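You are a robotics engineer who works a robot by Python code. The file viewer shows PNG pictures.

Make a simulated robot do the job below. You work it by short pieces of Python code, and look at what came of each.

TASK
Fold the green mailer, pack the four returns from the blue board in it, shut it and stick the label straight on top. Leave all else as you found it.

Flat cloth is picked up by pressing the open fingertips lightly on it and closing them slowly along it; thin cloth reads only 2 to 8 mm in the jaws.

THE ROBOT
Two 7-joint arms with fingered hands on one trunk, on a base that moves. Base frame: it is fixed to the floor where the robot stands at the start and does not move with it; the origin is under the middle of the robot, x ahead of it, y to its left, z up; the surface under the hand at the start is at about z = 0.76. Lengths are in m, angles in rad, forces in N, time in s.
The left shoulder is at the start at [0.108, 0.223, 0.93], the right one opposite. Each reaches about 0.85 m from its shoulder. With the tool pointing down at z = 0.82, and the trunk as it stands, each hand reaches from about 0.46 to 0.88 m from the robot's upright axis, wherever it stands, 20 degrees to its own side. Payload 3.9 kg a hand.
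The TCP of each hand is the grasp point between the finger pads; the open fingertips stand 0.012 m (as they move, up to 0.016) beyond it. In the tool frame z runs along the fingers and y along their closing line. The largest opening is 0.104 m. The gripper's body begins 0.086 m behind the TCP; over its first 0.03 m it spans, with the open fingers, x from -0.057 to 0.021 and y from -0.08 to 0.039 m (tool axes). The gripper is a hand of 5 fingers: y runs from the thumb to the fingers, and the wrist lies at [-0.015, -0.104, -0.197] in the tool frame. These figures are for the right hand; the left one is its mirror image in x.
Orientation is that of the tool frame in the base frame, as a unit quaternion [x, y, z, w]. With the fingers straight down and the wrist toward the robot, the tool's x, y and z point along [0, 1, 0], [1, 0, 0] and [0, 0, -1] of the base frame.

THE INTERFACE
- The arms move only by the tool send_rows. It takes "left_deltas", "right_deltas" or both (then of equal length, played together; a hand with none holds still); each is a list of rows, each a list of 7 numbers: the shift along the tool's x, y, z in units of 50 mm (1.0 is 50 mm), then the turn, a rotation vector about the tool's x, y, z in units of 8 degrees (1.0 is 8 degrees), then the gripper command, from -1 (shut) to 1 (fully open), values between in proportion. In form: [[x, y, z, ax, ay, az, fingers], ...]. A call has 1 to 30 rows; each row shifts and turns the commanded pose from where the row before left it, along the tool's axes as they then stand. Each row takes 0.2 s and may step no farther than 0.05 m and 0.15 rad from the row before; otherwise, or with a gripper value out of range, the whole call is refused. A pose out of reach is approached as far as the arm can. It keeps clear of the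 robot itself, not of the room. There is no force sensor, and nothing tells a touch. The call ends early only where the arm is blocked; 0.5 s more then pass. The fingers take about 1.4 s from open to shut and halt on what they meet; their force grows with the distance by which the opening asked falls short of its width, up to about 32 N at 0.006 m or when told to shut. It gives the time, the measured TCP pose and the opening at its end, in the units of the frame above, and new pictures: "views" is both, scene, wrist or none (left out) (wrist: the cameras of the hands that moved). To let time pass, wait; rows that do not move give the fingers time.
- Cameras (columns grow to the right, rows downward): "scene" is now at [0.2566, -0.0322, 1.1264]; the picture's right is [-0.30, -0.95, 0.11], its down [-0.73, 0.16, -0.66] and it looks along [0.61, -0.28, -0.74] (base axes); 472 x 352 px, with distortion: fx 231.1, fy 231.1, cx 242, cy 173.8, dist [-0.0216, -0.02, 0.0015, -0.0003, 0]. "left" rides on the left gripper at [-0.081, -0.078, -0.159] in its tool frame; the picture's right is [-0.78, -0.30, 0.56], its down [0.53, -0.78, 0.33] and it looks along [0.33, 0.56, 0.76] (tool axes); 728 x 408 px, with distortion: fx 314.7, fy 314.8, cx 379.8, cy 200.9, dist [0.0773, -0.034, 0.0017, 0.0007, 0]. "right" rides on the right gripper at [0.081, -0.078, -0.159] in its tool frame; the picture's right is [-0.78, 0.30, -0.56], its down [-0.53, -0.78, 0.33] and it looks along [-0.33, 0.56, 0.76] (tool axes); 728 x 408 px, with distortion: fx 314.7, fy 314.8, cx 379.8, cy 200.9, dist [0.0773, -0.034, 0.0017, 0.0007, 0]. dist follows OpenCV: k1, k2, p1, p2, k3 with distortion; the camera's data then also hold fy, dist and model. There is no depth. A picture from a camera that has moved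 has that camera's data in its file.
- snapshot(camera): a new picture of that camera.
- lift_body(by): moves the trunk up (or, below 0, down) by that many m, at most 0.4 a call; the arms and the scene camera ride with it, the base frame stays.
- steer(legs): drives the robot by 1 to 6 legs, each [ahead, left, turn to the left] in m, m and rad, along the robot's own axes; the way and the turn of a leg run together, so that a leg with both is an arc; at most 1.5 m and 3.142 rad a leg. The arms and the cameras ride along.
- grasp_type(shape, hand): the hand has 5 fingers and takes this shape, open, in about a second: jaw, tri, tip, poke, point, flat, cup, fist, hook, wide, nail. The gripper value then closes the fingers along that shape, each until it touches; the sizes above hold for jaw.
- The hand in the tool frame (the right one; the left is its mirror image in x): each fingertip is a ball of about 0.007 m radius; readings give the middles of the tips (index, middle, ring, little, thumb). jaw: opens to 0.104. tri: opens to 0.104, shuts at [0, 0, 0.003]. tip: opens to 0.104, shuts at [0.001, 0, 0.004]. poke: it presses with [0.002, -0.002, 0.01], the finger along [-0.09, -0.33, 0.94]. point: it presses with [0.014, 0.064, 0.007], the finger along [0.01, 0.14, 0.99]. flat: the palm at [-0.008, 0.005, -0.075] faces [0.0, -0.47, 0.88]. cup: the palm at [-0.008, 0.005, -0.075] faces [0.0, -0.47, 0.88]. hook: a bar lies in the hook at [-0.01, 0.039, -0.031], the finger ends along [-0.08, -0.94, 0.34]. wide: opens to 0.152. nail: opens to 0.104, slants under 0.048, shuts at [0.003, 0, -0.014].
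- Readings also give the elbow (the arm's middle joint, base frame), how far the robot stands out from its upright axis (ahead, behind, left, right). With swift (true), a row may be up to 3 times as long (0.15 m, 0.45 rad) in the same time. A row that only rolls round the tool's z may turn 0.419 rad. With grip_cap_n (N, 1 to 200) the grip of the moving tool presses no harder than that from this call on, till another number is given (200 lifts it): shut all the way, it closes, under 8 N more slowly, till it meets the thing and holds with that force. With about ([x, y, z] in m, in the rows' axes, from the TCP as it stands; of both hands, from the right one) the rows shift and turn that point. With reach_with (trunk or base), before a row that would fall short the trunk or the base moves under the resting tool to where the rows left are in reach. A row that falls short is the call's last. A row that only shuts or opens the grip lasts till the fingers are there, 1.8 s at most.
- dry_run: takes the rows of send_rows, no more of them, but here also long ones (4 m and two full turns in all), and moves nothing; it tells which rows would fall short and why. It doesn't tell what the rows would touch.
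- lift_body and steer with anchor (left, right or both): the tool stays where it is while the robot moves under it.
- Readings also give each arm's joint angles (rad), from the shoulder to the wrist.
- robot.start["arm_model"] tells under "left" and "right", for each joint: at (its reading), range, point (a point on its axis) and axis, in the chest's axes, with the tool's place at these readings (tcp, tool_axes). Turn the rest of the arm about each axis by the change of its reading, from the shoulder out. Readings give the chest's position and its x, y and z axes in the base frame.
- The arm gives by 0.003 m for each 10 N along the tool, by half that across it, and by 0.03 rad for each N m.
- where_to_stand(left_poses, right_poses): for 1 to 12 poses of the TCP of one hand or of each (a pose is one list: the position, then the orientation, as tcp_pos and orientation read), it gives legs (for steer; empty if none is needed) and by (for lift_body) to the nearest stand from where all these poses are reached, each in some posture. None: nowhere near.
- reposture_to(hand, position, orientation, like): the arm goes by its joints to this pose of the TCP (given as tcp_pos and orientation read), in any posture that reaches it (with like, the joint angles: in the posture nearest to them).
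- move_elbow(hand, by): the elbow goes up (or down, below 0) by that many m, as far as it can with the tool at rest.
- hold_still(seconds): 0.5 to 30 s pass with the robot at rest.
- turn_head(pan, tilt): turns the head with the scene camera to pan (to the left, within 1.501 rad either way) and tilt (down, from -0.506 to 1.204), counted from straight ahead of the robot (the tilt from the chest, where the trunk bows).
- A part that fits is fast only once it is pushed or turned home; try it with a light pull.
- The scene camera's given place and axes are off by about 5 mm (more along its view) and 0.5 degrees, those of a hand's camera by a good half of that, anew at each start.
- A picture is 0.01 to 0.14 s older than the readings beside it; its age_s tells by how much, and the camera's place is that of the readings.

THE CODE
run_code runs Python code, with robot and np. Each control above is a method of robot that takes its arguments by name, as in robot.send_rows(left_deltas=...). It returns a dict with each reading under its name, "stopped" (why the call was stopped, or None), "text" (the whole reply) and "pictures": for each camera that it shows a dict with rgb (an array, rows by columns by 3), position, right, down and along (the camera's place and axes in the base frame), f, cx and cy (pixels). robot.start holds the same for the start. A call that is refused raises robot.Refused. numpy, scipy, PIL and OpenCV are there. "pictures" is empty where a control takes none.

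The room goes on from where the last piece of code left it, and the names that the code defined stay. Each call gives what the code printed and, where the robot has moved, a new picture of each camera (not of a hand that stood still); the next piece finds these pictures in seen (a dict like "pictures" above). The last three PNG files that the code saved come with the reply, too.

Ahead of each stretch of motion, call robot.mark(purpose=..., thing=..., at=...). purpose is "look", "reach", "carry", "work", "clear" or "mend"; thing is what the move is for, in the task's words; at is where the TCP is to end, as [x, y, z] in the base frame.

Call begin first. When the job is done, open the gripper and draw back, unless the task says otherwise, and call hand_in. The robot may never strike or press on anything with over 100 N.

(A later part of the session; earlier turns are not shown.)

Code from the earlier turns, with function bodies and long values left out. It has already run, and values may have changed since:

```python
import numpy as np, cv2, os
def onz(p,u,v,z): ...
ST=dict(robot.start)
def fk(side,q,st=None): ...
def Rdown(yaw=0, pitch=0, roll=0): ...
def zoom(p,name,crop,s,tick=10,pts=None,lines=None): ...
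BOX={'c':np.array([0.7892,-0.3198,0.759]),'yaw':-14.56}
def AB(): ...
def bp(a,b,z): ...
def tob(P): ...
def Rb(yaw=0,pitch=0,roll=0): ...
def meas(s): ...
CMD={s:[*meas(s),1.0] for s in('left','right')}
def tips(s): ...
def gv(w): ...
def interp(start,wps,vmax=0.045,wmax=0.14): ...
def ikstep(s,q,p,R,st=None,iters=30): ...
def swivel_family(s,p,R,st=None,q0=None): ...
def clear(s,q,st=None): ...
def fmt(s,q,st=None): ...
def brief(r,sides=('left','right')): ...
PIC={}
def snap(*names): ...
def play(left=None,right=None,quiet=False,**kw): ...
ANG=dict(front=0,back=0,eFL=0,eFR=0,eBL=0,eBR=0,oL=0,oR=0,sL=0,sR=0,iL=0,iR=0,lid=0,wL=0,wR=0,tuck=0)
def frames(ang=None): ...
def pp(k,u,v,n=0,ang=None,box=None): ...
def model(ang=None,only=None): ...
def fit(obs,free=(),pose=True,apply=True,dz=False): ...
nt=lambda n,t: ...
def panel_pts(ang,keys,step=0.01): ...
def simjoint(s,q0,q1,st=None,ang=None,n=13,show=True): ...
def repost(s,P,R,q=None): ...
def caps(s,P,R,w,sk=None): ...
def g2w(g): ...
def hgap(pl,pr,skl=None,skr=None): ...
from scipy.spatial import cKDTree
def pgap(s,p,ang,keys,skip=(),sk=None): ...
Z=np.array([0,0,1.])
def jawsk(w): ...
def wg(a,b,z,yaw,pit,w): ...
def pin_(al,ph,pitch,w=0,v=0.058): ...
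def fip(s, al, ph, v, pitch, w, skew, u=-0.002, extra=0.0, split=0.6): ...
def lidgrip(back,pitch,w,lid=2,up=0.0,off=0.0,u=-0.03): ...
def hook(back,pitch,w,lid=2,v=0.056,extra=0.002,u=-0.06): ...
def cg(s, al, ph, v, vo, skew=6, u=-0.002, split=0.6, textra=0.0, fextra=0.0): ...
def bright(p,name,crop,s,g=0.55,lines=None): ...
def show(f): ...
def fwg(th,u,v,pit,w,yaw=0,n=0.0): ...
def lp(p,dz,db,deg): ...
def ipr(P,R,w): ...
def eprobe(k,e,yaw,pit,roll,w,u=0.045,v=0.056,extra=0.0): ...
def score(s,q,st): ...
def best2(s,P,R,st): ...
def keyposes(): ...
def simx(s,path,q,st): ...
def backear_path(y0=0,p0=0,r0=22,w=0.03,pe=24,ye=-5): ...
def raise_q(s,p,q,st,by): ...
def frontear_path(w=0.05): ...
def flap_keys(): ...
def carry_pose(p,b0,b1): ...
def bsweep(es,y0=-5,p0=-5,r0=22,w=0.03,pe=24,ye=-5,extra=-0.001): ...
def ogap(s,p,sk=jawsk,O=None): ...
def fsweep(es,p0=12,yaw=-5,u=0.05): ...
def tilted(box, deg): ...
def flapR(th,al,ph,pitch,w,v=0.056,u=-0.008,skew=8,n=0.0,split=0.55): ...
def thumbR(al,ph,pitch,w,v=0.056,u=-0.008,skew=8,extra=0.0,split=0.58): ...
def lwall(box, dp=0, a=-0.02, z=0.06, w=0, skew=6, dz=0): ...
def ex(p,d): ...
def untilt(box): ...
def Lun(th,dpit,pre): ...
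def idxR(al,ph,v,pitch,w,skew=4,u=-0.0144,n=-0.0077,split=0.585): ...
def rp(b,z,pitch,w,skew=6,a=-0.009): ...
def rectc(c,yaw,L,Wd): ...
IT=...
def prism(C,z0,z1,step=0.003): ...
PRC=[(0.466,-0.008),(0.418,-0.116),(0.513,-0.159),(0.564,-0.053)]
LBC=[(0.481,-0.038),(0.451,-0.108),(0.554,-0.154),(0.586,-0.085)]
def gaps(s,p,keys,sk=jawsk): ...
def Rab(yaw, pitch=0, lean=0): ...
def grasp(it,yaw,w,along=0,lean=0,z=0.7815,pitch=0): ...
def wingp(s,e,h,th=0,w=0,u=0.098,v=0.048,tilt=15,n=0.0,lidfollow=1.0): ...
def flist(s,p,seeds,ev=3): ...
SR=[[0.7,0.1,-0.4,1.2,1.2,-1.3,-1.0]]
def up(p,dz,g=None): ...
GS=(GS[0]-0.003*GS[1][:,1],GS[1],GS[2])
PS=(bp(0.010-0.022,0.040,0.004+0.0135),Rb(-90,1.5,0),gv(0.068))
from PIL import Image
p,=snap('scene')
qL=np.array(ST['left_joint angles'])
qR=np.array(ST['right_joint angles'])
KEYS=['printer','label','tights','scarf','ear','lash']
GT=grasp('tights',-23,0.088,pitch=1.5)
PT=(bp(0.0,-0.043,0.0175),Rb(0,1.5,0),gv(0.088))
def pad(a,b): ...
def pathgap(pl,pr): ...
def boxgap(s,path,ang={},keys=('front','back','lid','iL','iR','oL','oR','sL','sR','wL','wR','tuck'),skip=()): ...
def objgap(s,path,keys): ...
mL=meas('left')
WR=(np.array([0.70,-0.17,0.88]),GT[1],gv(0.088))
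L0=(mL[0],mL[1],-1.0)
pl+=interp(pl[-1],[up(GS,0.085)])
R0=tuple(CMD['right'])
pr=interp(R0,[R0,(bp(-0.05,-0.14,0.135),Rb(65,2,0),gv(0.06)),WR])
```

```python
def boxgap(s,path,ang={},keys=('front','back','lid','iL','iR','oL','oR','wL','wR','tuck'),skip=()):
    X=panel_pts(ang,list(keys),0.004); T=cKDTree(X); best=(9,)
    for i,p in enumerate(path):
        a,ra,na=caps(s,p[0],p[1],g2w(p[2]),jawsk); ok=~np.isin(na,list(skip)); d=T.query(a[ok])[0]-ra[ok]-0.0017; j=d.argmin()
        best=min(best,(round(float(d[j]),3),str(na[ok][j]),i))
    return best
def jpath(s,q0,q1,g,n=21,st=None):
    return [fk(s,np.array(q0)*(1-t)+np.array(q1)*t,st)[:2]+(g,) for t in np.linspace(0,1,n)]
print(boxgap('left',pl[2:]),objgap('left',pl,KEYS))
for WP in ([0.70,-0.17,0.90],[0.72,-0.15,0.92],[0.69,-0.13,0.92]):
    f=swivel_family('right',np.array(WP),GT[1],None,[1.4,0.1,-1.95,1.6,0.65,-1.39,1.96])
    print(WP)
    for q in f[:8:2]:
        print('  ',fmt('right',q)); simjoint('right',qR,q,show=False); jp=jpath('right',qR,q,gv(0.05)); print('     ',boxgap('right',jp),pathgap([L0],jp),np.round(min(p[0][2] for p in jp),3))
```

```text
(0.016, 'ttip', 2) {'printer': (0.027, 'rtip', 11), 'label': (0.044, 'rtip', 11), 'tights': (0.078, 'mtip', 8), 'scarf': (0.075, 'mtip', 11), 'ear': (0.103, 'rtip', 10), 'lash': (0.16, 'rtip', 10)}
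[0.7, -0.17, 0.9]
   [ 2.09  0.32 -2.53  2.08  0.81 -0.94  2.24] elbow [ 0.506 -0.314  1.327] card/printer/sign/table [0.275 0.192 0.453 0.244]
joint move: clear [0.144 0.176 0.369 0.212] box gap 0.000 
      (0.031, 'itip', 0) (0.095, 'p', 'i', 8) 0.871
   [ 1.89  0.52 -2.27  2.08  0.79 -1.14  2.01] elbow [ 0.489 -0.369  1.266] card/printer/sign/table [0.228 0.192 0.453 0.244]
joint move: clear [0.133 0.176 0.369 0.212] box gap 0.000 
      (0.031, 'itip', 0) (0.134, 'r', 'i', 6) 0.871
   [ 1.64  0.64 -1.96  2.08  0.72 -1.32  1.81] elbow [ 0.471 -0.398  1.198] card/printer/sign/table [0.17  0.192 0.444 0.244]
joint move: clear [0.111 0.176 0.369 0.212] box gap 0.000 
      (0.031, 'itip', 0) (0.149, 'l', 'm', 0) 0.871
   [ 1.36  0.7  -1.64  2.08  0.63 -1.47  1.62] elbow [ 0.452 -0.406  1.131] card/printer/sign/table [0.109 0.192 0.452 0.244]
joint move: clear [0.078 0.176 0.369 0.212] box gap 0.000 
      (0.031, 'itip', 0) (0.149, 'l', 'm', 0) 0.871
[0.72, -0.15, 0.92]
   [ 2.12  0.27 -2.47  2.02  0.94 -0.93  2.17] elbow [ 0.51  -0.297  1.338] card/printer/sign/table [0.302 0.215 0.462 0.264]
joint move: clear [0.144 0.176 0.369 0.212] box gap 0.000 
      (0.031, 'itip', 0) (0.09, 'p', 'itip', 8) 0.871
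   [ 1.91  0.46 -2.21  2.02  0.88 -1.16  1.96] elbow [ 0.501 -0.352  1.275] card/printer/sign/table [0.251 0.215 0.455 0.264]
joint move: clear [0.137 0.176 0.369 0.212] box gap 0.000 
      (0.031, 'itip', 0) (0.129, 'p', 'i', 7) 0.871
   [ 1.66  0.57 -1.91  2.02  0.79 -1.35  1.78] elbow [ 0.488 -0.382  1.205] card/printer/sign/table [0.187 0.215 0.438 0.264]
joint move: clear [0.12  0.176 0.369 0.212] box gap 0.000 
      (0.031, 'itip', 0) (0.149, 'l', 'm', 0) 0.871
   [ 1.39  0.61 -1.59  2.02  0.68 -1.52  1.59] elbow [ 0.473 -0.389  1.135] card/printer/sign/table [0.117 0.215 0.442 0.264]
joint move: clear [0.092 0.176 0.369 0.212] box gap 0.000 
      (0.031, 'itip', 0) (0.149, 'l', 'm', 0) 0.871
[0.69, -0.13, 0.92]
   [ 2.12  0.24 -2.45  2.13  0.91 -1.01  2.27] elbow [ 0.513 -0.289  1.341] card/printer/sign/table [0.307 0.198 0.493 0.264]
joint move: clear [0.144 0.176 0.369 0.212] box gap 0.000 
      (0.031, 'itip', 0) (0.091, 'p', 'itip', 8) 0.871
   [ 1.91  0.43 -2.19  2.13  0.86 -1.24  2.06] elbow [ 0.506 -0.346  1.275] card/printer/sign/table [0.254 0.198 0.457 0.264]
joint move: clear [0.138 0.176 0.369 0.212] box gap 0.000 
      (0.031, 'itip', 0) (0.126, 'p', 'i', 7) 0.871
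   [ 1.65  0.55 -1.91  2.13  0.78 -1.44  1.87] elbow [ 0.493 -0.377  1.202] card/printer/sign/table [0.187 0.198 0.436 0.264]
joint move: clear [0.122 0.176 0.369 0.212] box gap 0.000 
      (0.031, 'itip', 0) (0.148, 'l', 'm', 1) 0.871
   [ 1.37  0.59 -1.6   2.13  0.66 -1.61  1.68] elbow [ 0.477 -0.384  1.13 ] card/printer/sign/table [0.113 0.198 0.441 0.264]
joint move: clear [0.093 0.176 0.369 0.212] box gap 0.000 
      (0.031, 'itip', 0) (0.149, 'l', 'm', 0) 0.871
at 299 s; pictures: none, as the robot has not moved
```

```python
WP=np.array([0.715,-0.135,0.905]); WR=(WP,GT[1],gv(0.05))
f=swivel_family('right',WP,GT[1],None,[1.4,0.1,-1.95,1.6,0.65,-1.39,1.96]); qW=f[1]; print(fmt('right',qW))
jp=jpath('right',qR,qW,gv(0.05)); simjoint('right',qR,qW); print(boxgap('right',jp),pathgap([L0],jp))
carry=interp(up(GS,0.11),[up(PS,0.11),PS])
g1=pathgap(pl+carry,[WR]); print(g1)
assert g1[0]>0.03
robot.mark(purpose='reach',thing='tights',at=[float(v) for v in WP])
r=repost('right',WP,GT[1],qW)
print(fmt('right',np.array(ST['right_joint angles'])))
```

```text
[ 1.98  0.32 -2.35  2.02  0.89 -1.07  2.13] elbow [ 0.518 -0.315  1.299] card/printer/sign/table [0.28  0.196 0.469 0.249]
joint move: clear [0.144 0.176 0.369 0.212] box gap 0.000 [[-0.01, -0.12, 0.11], [-0.02, -0.08, 0.16], [-0.04, -0.05, 0.19], [-0.06, -0.04, 0.19], [-0.08, -0.06, 0.17], [-0.09, -0.11, 0.15], [-0.09, -0.19, 0.14]]
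(0.031, 'itip', 0) (0.101, 'p', 'i', 8)
(0.054, 'p', 'c', 14)
t 304.1 stopped None
right tcp(box) [-0.0904 -0.1877  0.1437] off mm(a,b,z) [-0.6 -0.1 -0.3] rot [-0.001 -0.002 -0.   ] w 0.0491
    q [1.953, 0.354, -2.297, 2.037, 0.874, -1.119, 2.094] clear [0.268 0.195 0.462 0.249]
[ 1.95  0.35 -2.3   2.04  0.87 -1.12  2.09] elbow [ 0.516 -0.325  1.287] card/printer/sign/table [0.268 0.195 0.462 0.249]
at 304 s; pictures: scene, right
```

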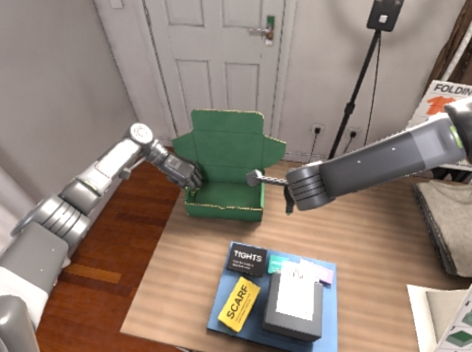

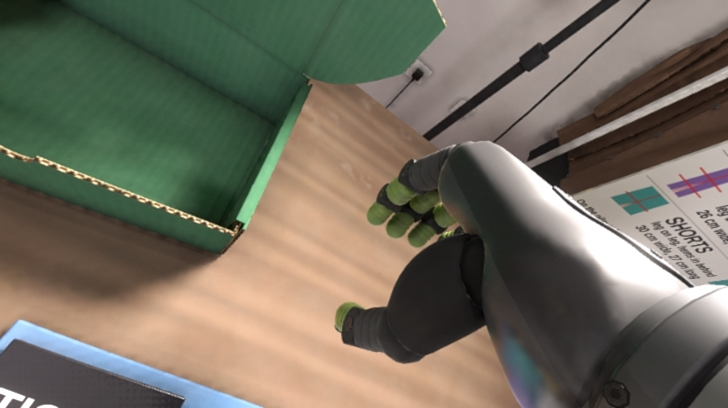

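```python
mL=meas('left'); P0=mL[0]-0.0015*Z
p1=[(P0,CMD['left'][1],-1.0),(P0,CMD['left'][1],gv(0.05))]
p1+=interp(p1[-1],[(P0+0.055*Z,CMD['left'][1],gv(0.058),2)])
robot.mark(purpose='clear',thing='green mailer',at=[float(v) for v in p1[-1][0]])
p2=interp(p1[-1],[up(GS,0.085)])
print(simx('left',p1+p2,np.array(ST['left_joint angles']),None)[1],boxgap('left',(p1+p2)[2:]))
r=play(left=p1,views='none',quiet=True)
robot.mark(purpose='reach',thing='scarf',at=[float(v) for v in GS[0]])
r=play(left=p2,views='both')
def itlines(k):
    v=IT[k]; y=np.radians(v['yaw']); ex=np.array([np.cos(y),np.sin(y),0]); ey=np.array([-np.sin(y),np.cos(y),0]); c=np.r_[v['c'],v['top']]
    P=[c+sx*ex*v['L']/2+sy*ey*v['W']/2 for sx,sy in((1,1),(1,-1),(-1,-1),(-1,1))]
    return [(P[i-1],P[i]) for i in range(4)]
def polylines(C,z): 
    P=[np.r_[c[:2],z] for c in C]; return [(P[i-1],P[i]) for i in range(len(P))]
ALLIT=lambda ks=('tights','scarf','ear','lash'): sum([itlines(k) for k in ks],[])+polylines(PRC,0.843)+polylines(LBC,0.842)
zoom(PIC['left'],'l.png',(0,0,728,408),2,tick=20,lines=ALLIT())
zoom(PIC['scene'],'s.png',(150,90,360,352),4,tick=10,lines=ALLIT()+model(only=['front','lid','tuck','wL','wR']))
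```

```text
card 0.473 prn 0.164 tab 0.157 err 0.000 |q6| 1.32 jump 0.24 marg 0.22 q [ 0.66  0.67 -1.07  2.3  -1.82  1.33  2.52] (0.014, 'ttip', 3)
t 309.4 stopped None
left tcp(box) [-0.3391 -0.0637  0.1037] off mm(a,b,z) [-0.9  2.4 -1.7] rot [ 0.001  0.001 -0.001] w 0.067
    q [0.641, 0.677, -1.061, 2.299, -1.831, 1.335, 2.499] clear [0.477 0.165 0.721 0.21 ]
at 309 s; pictures: scene, left, l.png, s.png
```

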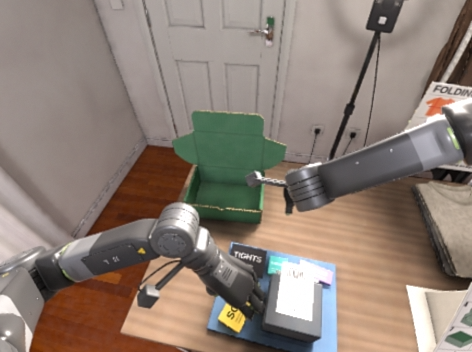

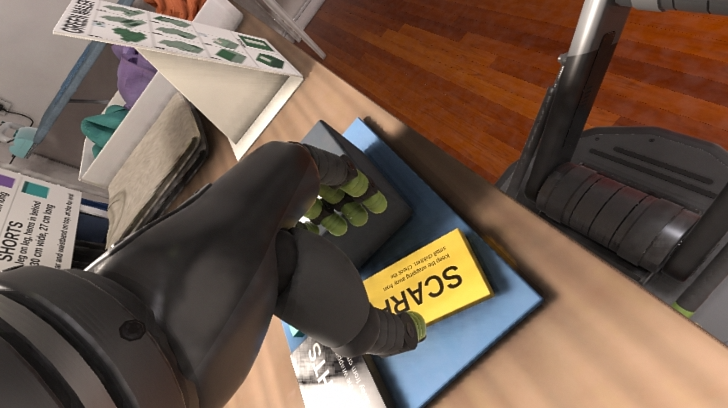

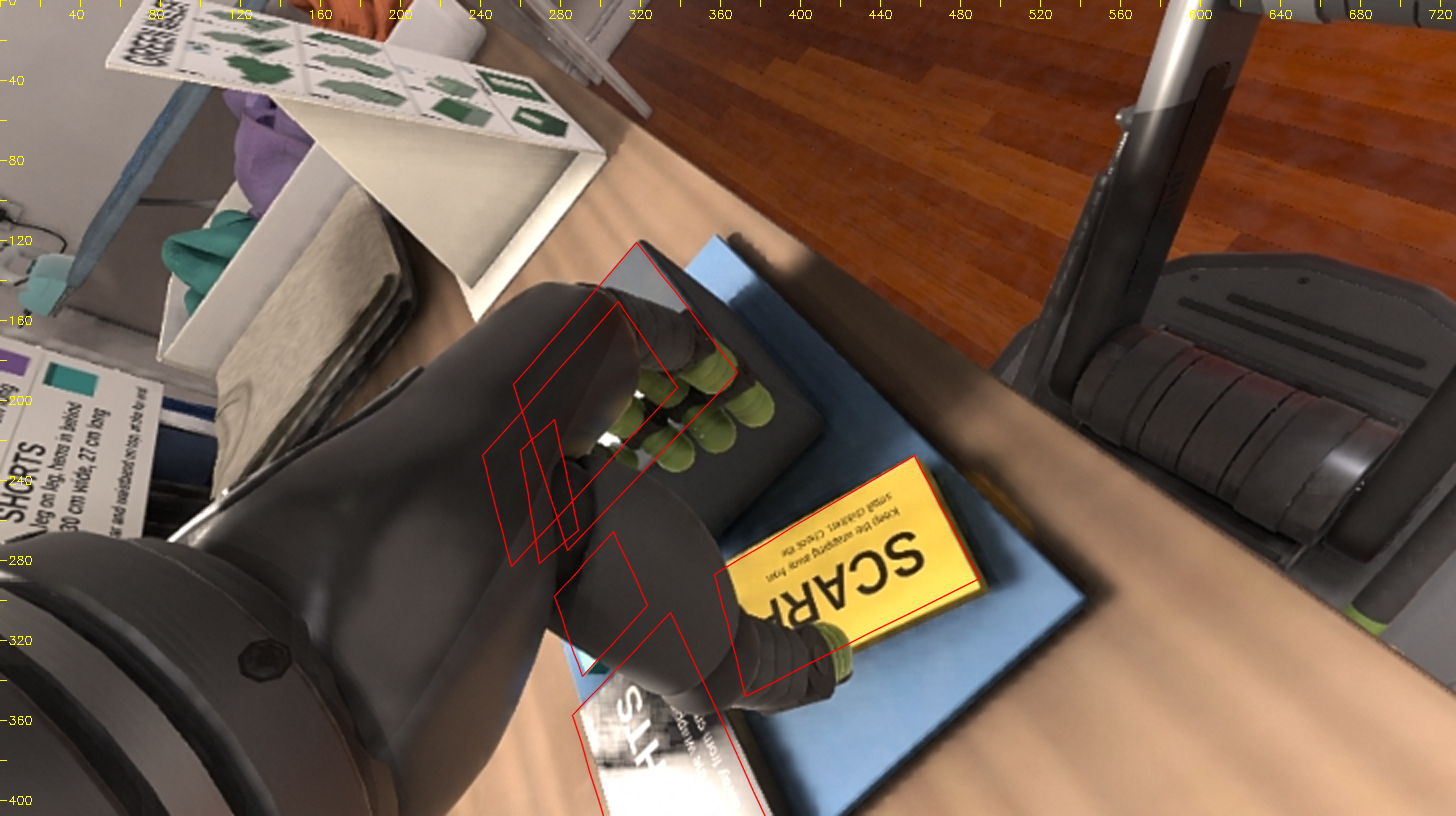

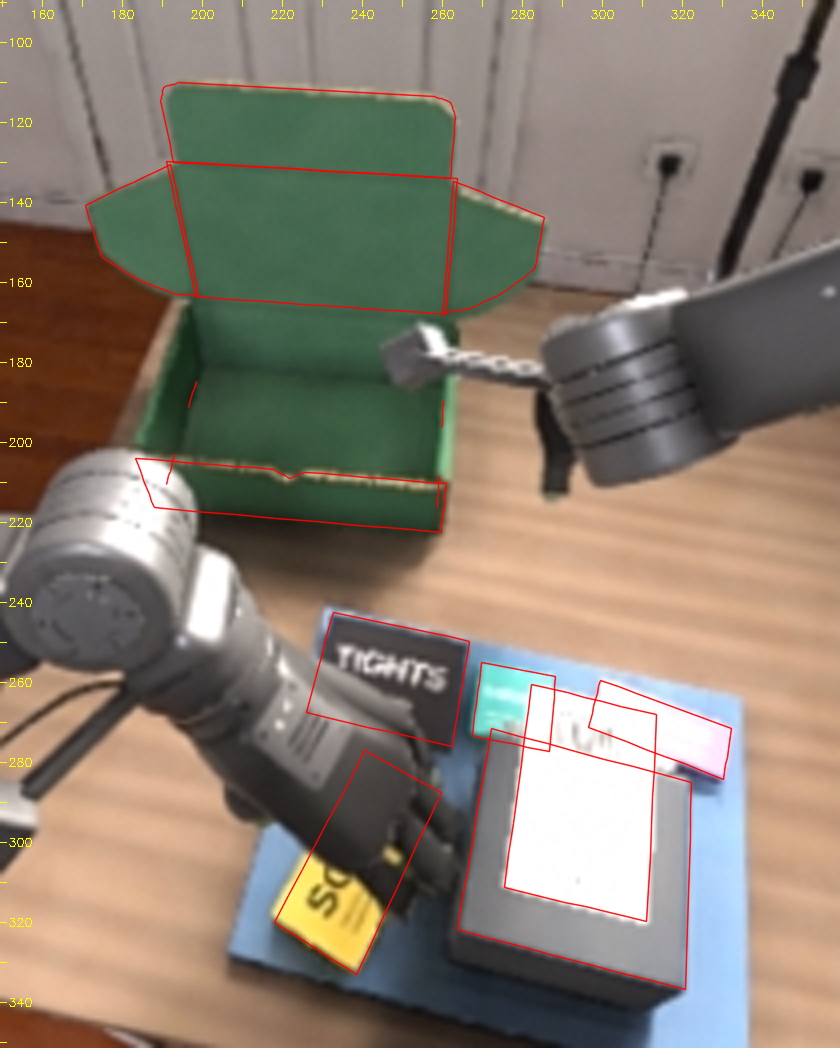

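```python
zoom(PIC['left'],'l.png',(340,210,520,360),6,tick=10,lines=ALLIT(('scarf',)))
```

```text
at 309 s; pictures: l.png
```

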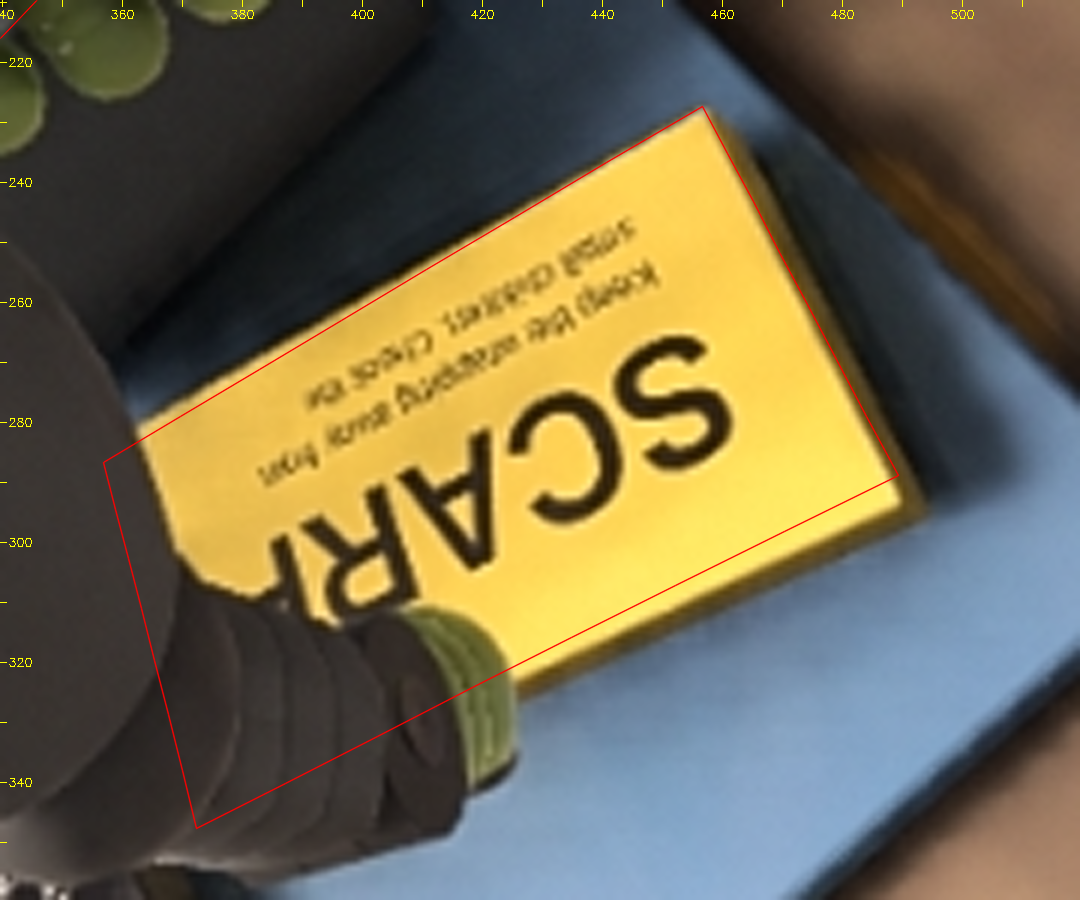

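```python
p=PIC['left']
pts=[onz(p,u,v,0.782) for u,v in((457,227.5),(490,293.5),(362.5,280.5),(426,323))]
print(np.round([(np.array(x)-GS[0])@GS[1] for x in pts],4))
print(np.round(tips('left'),4) if True else '')
```

```text
[[-0.0337  0.0301  0.0002]
 [-0.0324 -0.0276 -0.0013]
 [ 0.0696  0.0329  0.0003]
 [ 0.0233 -0.0263 -0.0013]]
[[ 0.4787  0.0241  0.8621]
 [ 0.4914  0.013   0.8625]
 [ 0.5052  0.0019  0.8648]
 [ 0.5172 -0.0075  0.8784]
 [ 0.5342  0.0841  0.8605]]
at 309 s; pictures: none, as the robot has not moved
```

```python
GS2=(GS[0]+0.002*GS[1][:,1],GS[1],GS[2])
print(gaps('left',GS2,KEYS))
p=interp(tuple(CMD['left']),[up(GS2,0.04),up(GS2,0.012),GS2])
r=play(left=p,views='none',grip_cap_n=10)
mp,mR=meas('left'); d=(mp-GS2[0])@GS2[1]; print(np.round(d,4))
if abs(d[2])<0.003 and not r['stopped']:
    r=play(left=[up(GS2,0,gv(0.04))],views='wrist',grip_cap_n=10)
    print(np.round((tips('left')-meas('left')[0])@meas('left')[1],4))
```

```text
{'printer': (0.008, 'r'), 'label': (0.03, 'l'), 'tights': (0.061, 'l'), 'scarf': (0.006, 'rtip'), 'ear': (0.071, 'l'), 'lash': (0.126, 'l')}
t 310.3 stopped None
left tcp(box) [-0.337  -0.0657  0.0207] off mm(a,b,z) [1.8 2.3 0.2] rot [ 0.009  0.    -0.003] w 0.067
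    q [0.51, 0.665, -1.141, 2.126, -1.955, 1.208, 2.318] clear [0.47  0.111 0.718 0.126]
[ 0.0008 -0.0028 -0.0003]
t 311.6 stopped None
left tcp(box) [-0.3369 -0.0636  0.0207] off mm(a,b,z) [2.  4.4 0.2] rot [ 0.014 -0.012 -0.001] w 0.052
    q [0.513, 0.667, -1.141, 2.128, -1.96, 1.213, 2.321] clear [0.472 0.113 0.718 0.127]
[[-0.0055  0.0297  0.0039]
 [ 0.0104  0.0307  0.0034]
 [ 0.0266  0.0307 -0.0001]
 [ 0.0428  0.0294 -0.0115]
 [-0.0003 -0.0381  0.0028]]
at 312 s; pictures: scene, left
```

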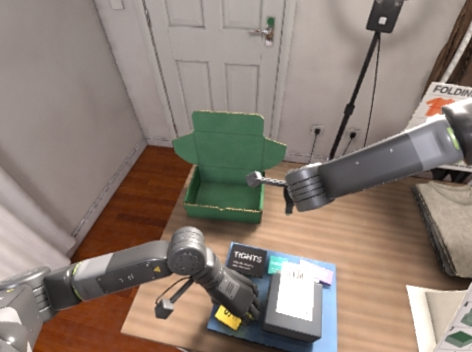

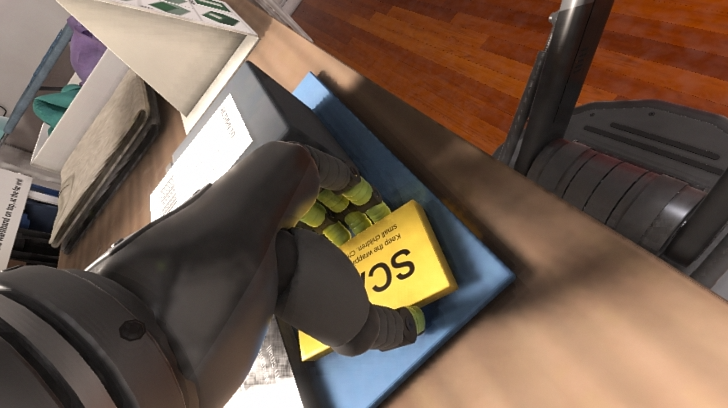

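```python
p,=snap('left')
T=tips('left')
zoom(p,'l.png',(280,150,500,380),5,tick=10,lines=ALLIT(('scarf',)),pts=T)
mp,mR=meas('left')
pts=[onz(p,u,v,0.782) for u,v in((413,199.5),(453,287),(303,357))]
print(np.round([(np.array(x)-mp)@mR for x in pts],4)); print(np.round(T,4))
```

```text
[[-0.0322  0.0239 -0.0001]
 [-0.0322 -0.0343 -0.0006]
 [ 0.076  -0.0289 -0.0005]]
[[0.4882 0.0319 0.778 ]
 [0.5    0.0212 0.7786]
 [0.5127 0.0111 0.7821]
 [0.5262 0.0021 0.7935]
 [0.5345 0.0817 0.7786]]
at 312 s; pictures: l.png
```

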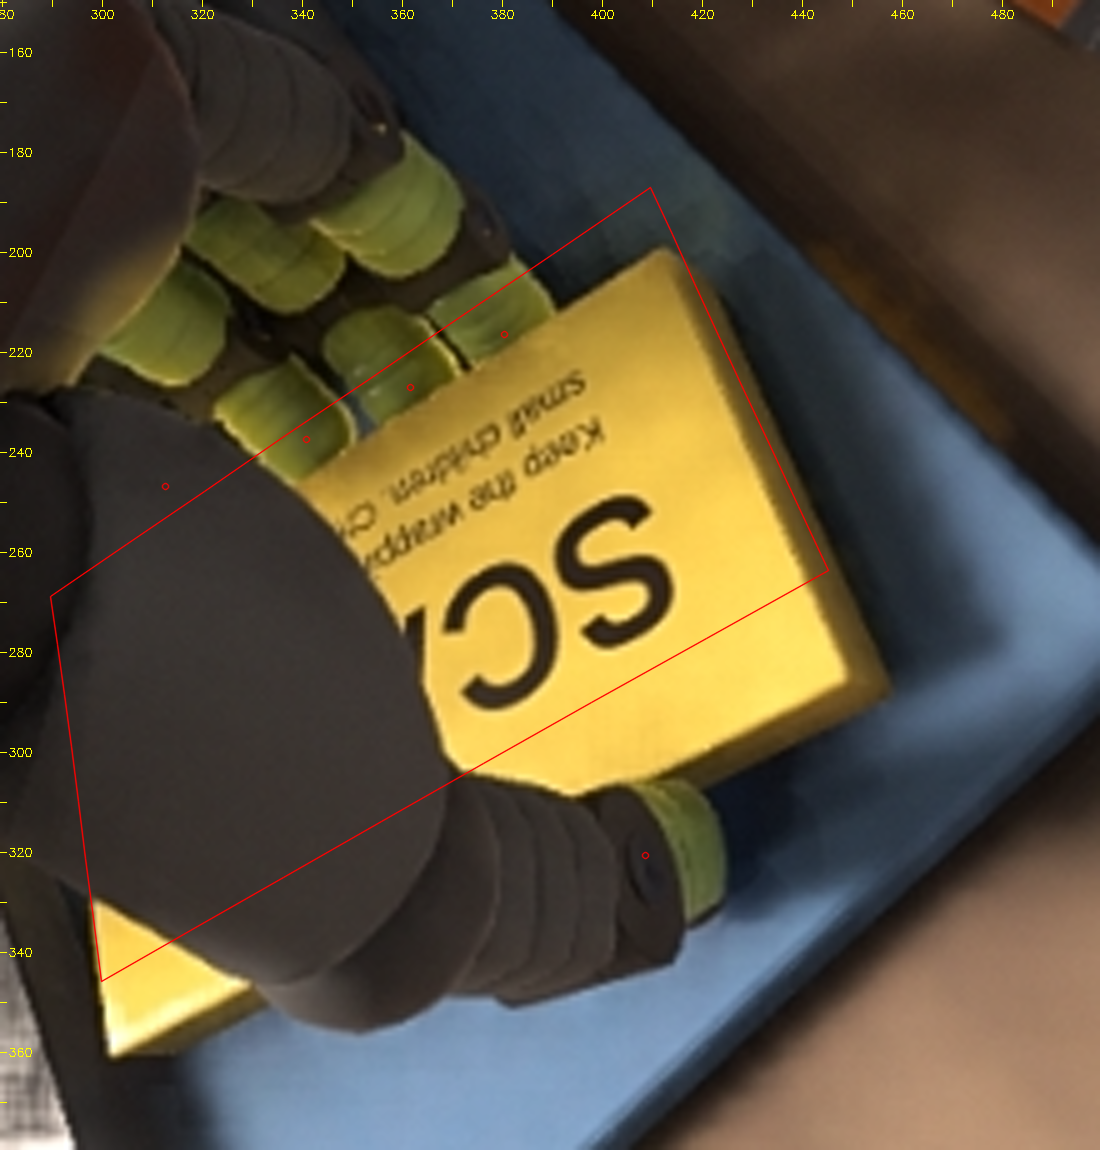

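```python
robot.mark(purpose='carry',thing='scarf',at=[float(v) for v in PS[0]])
c=tuple(CMD['left']); away=-0.004*c[1][:,1]
p=[(c[0]+away+0.01*Z,c[1],c[2]),(c[0]+away+0.03*Z,c[1],c[2])]
r=play(left=p,views='wrist',grip_cap_n=10)
mp,mR=meas('left'); print(np.round((tips('left')-mp)@mR,4))
zoom(PIC['left'],'l.png',(280,150,500,380),4,tick=10,pts=tips('left'))
```

```text
t 312.5 stopped None
left tcp(box) [-0.3368 -0.0622  0.0499] off mm(a,b,z) [ 0.5  2.1 -0.5] rot [ 0.006 -0.003 -0.001] w 0.0511
    q [0.546, 0.679, -1.107, 2.194, -1.915, 1.258, 2.374] clear [0.474 0.129 0.72  0.156]
[[-0.0056  0.0317  0.0037]
 [ 0.0099  0.0325  0.0043]
 [ 0.0276  0.0329  0.0004]
 [ 0.0428  0.0294 -0.0115]
 [-0.0016 -0.0367  0.0031]]
at 313 s; pictures: scene, left, l.png
```

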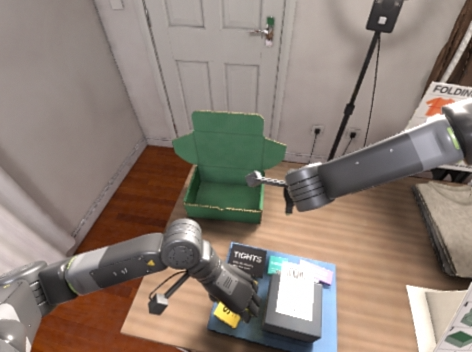

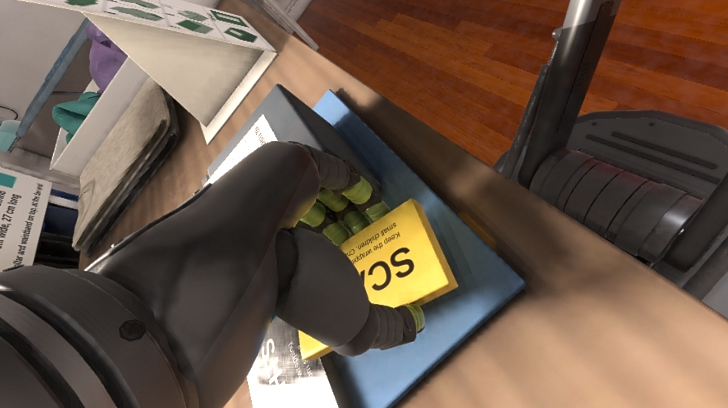

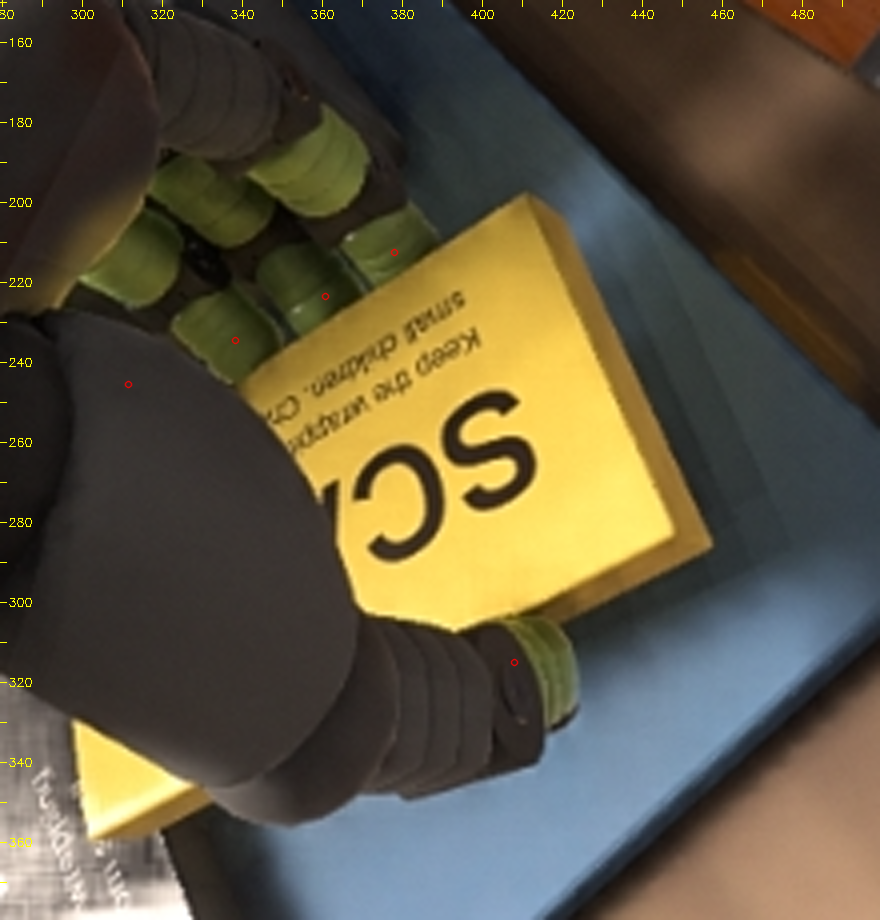

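```python
PS2=(bp(-0.012,0.038,0.0172),PS[1],CMD['left'][2])
c=tuple(CMD['left']); A,B=AB()
p=interp(c,[(c[0]+0.045*Z+0.01*A+0.008*B,c[1],c[2]),(c[0]+0.085*Z+0.09*A+0.03*B,Rb(-105,1.5,0),c[2]),(PS2[0]+0.115*Z-0.03*A,PS2[1],c[2]),up(PS2,0.09)])
pw=[(a,b,gv(0.055)) for a,b,_ in p+interp(p[-1],[PS2])]
print(len(p),simx('left',pw,np.array(ST['left_joint angles']),None)[1],boxgap('left',pw),objgap('left',pw,['printer','label']),pathgap(pw,[tuple(CMD['right'])]))
r=play(left=p,views='both',grip_cap_n=10)
zoom(PIC['left'],'l.png',(0,0,728,408),2,tick=20,lines=model(only=['front','back','iL','iR','lid','wL']))
```

```text
11 card 0.478 prn 0.145 tab 0.122 err 0.000 |q6| 1.29 jump 0.21 marg 0.26 q [ 0.93  0.4  -0.88  0.94 -1.62  1.29  1.79] (0.014, 't', 12) {'printer': (0.026, 'r', 0), 'label': (0.046, 'r', 0)} (0.053, 'p', 'c', 5)
t 315.2 stopped None
left tcp(box) [-0.0081  0.0383  0.1087] off mm(a,b,z) [3.9 0.3 1.5] rot [ 0.004  0.002 -0.005] w 0.0511
    q [1.028, 0.48, -0.878, 1.133, -1.581, 1.407, 1.974] clear [0.655 0.351 0.659 0.214]
at 315 s; pictures: scene, left, l.png
```

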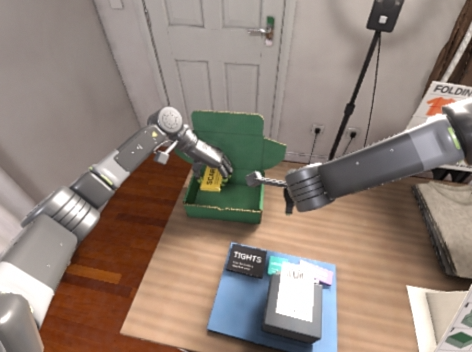

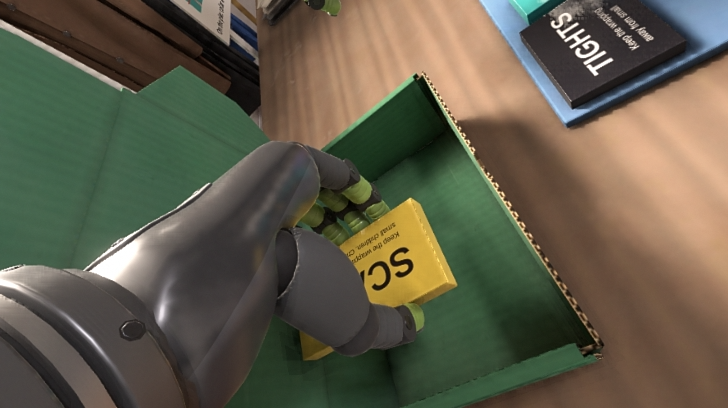

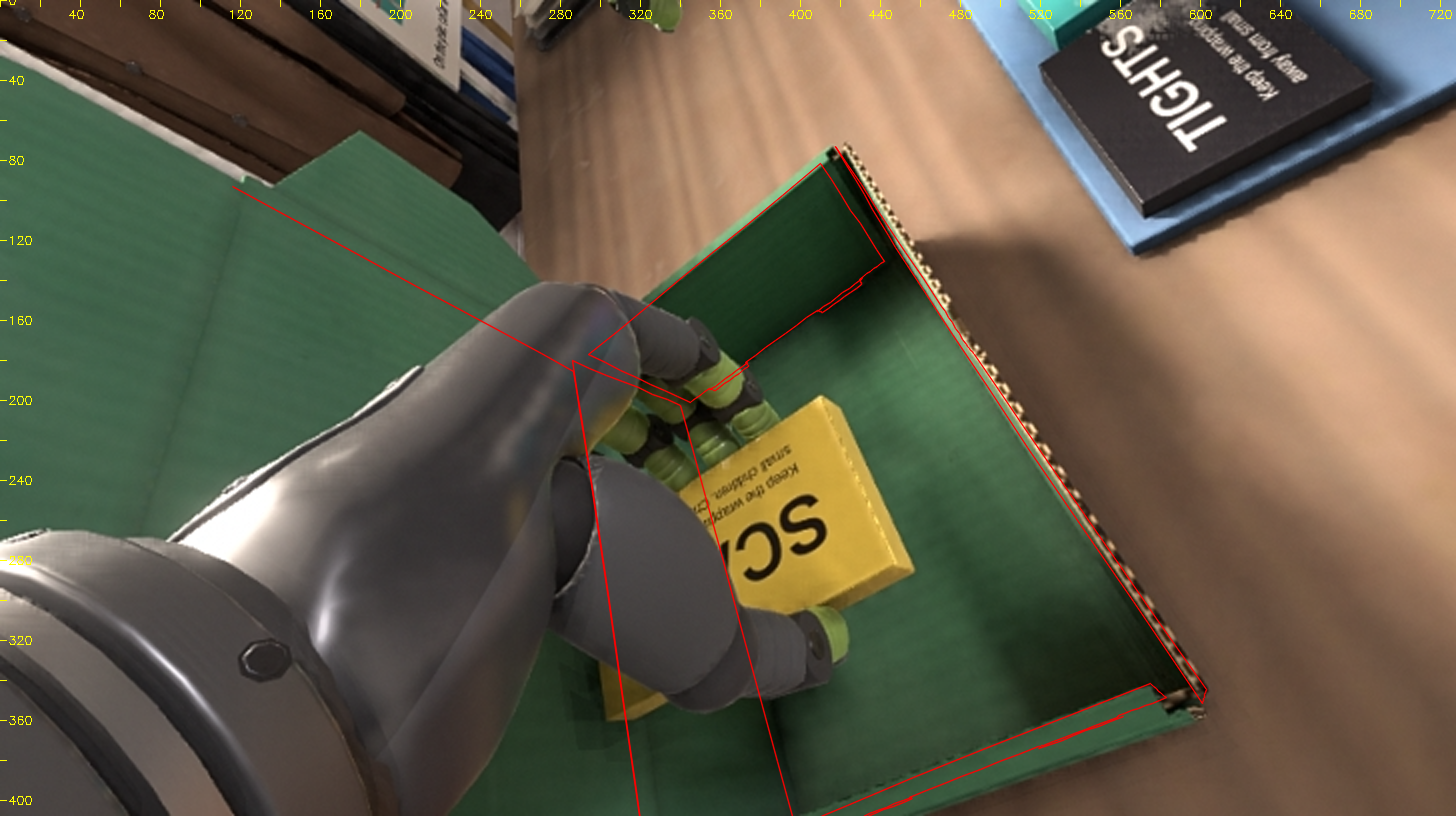

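```python
PS2=(bp(-0.017,0.038,0.0172),PS[1],CMD['left'][2])
pl=interp(tuple(CMD['left']),[up(PS2,0.05),up(PS2,0.012),up(PS2,0.003),PS2])
GT=grasp('tights',-23,0.090,pitch=1.5)
pr=interp(tuple(CMD['right']),[up(GT,0.085)+(len(pl),)])
print(simx('right',pr,np.array(ST['right_joint angles']),None)[1],objgap('right',pr,['printer','label']),pathgap([(a,b,gv(.055)) for a,b,_ in pl],pr),boxgap('right',pr),len(pl),len(pr))
r=play(left=pl,right=pr,views='both',grip_cap_n=10)
zoom(PIC['right'],'r.png',(0,0,728,408),2,tick=20,lines=ALLIT(('tights','ear','lash')))
```

```text
card 0.271 prn 0.138 tab 0.211 err 0.000 |q6| 1.20 jump 0.10 marg 0.30 q [ 1.77 -0.02 -2.18  2.11  0.89 -1.44  2.45] {'printer': (0.055, 'ttip', 2), 'label': (0.062, 'ttip', 1)} (0.144, 'i', 'itip', 2) (0.045, 'itip', 1) 4 4
t 317.2 stopped None
left tcp(box) [-0.0152  0.0398  0.0183] off mm(a,b,z) [1.8 1.8 1.1] rot [ 0.004 -0.     0.003] w 0.0512
    q [0.923, 0.429, -0.904, 0.988, -1.606, 1.281, 1.815] clear [0.667 0.326 0.663 0.123]
right tcp(box) [-0.2084 -0.083   0.1036] off mm(a,b,z) [-2.   2.6 -1.9] rot [-0.001 -0.002 -0.   ] w 0.0907
    q [1.578, 0.089, -2.025, 2.114, 0.78, -1.635, 2.302] clear [0.241 0.139 0.447 0.21 ]
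at 317 s; pictures: scene, right, left, r.png
```

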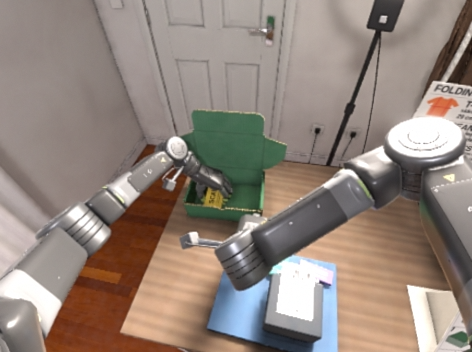

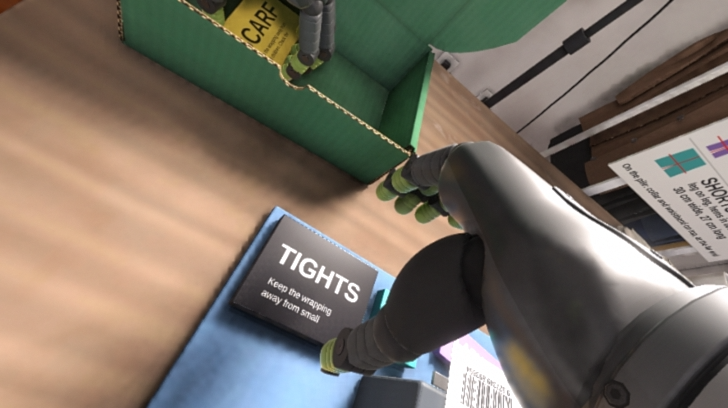

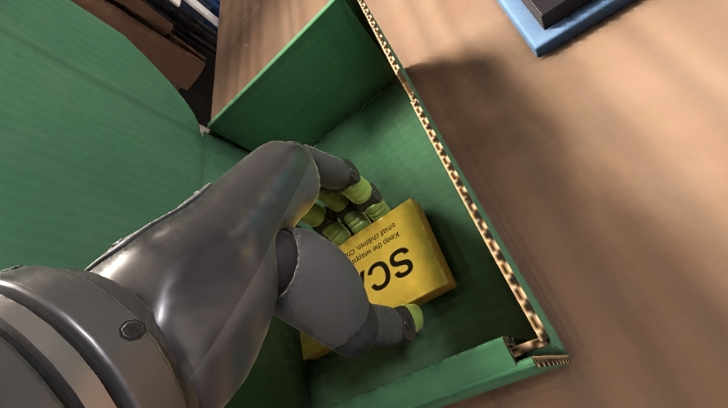

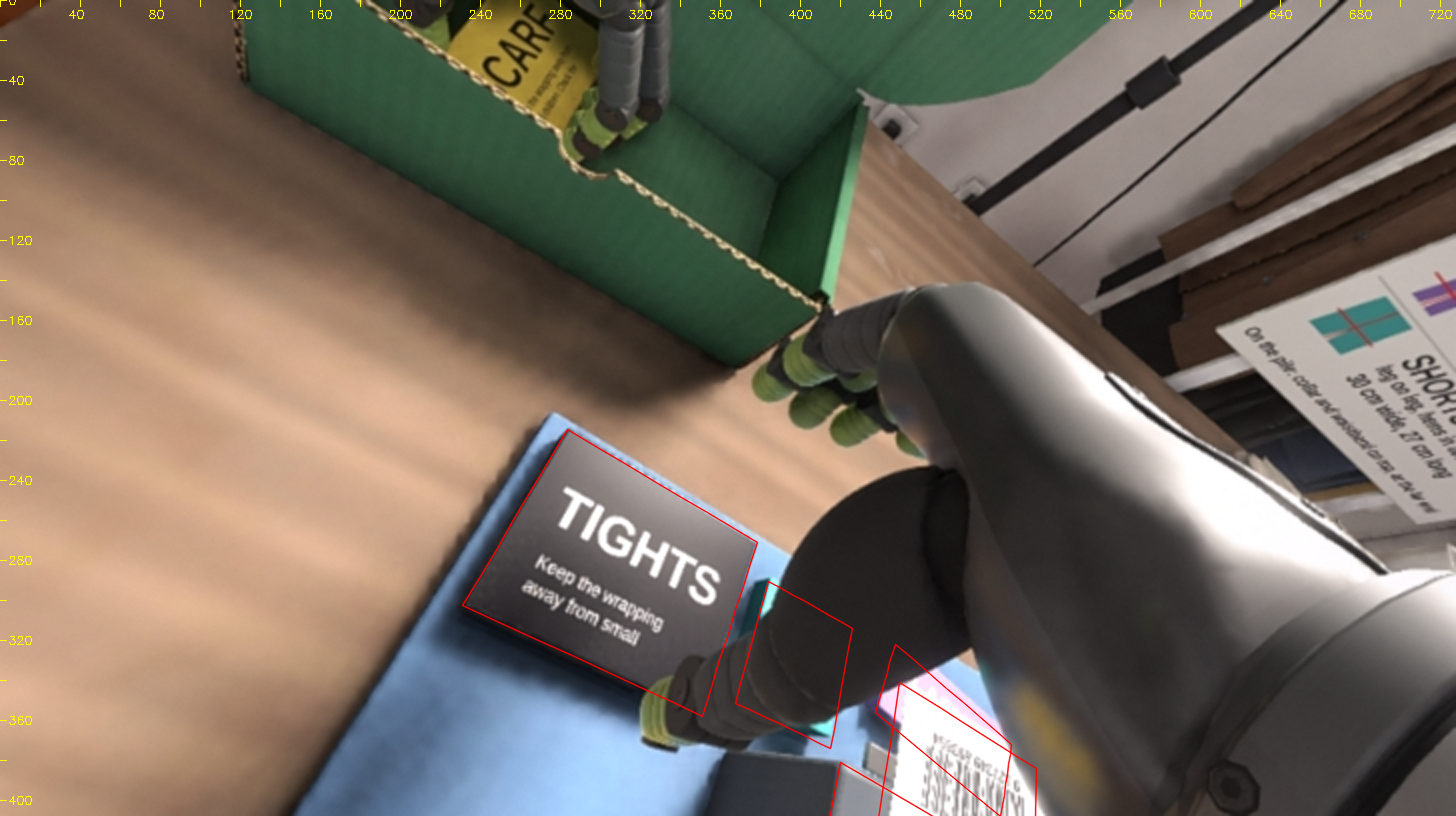

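```python
c=tuple(CMD['left']); c1=(c[0]-0.002*Z,c[1],c[2])
robot.mark(purpose='clear',thing='scarf',at=[float(v) for v in c1[0]+0.1*Z])
r=play(left=[c1,(c1[0],c1[1],gv(0.07))],views='none',quiet=True,grip_cap_n=10)
GEL=grasp('ear',-112,0.066,0.006,13,0.7822,1.5)
WL=(np.r_[nt(0.63,0.43)[:2],0.90],Rab(-110,1.5,5),gv(0.07))
c=tuple(CMD['left'])
pl=interp(c,[up(c,0.03),(c[0]+0.10*Z-0.005*A,c[1],c[2]),(c[0]+0.125*Z-0.05*A+0.025*B,c[1],c[2]),WL])
GT=grasp('tights',-23,0.090,pitch=1.5,z=0.782)
pr=interp(tuple(CMD['right']),[up(GT,0.045),up(GT,0.012),GT])
PT=(bp(0.002,-0.044,0.0170),Rb(0,1.5,0),gv(0.074))
fut=interp(GT,[up(GT,0.11),up(PT,0.11),PT])
print(simx('left',pl,np.array(ST['left_joint angles']),None)[1],boxgap('left',pl),pathgap(pl,pr),pathgap([WL],fut),gaps('left',GEL,KEYS))
robot.mark(purpose='reach',thing='tights',at=[float(v) for v in GT[0]])
r=play(left=pl,right=pr,views='both',grip_cap_n=10)
zoom(PIC['right'],'r.png',(180,120,500,408),3,tick=20,lines=ALLIT(('tights','ear')),pts=tips('right'))
```

```text
card 0.650 prn 0.329 tab 0.150 err 0.000 |q6| 1.31 jump 0.14 marg 0.52 q [ 0.79  0.95 -0.76  1.71 -1.36  1.48  2.08] (0.014, 't', 0) (0.111, 'i', 'c', 7) (0.033, 'l', 'c', 10) {'printer': (0.036, 'itip'), 'label': (0.013, 'i'), 'tights': (-0.005, 'ttip'), 'scarf': (0.059, 'ttip'), 'ear': (0.008, 'itip'), 'lash': (0.003, 'itip')}
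t 320.9 stopped None
left tcp(box) [-0.1591  0.1325  0.1384] off mm(a,b,z) [-1.4 -2.6 -0.6] rot [ 0.007 -0.002  0.002] w 0.0688
    q [0.785, 0.956, -0.773, 1.724, -1.365, 1.464, 2.084] clear [0.699 0.372 0.795 0.242]
right tcp(box) [-0.2056 -0.0834  0.0212] off mm(a,b,z) [0.8 2.1 0.2] rot [-0.001 -0.002 -0.   ] w 0.0903
    q [1.304, 0.12, -2.065, 1.95, 0.518, -1.611, 2.22] clear [0.192 0.072 0.455 0.128]
at 321 s; pictures: scene, right, left, r.png
```

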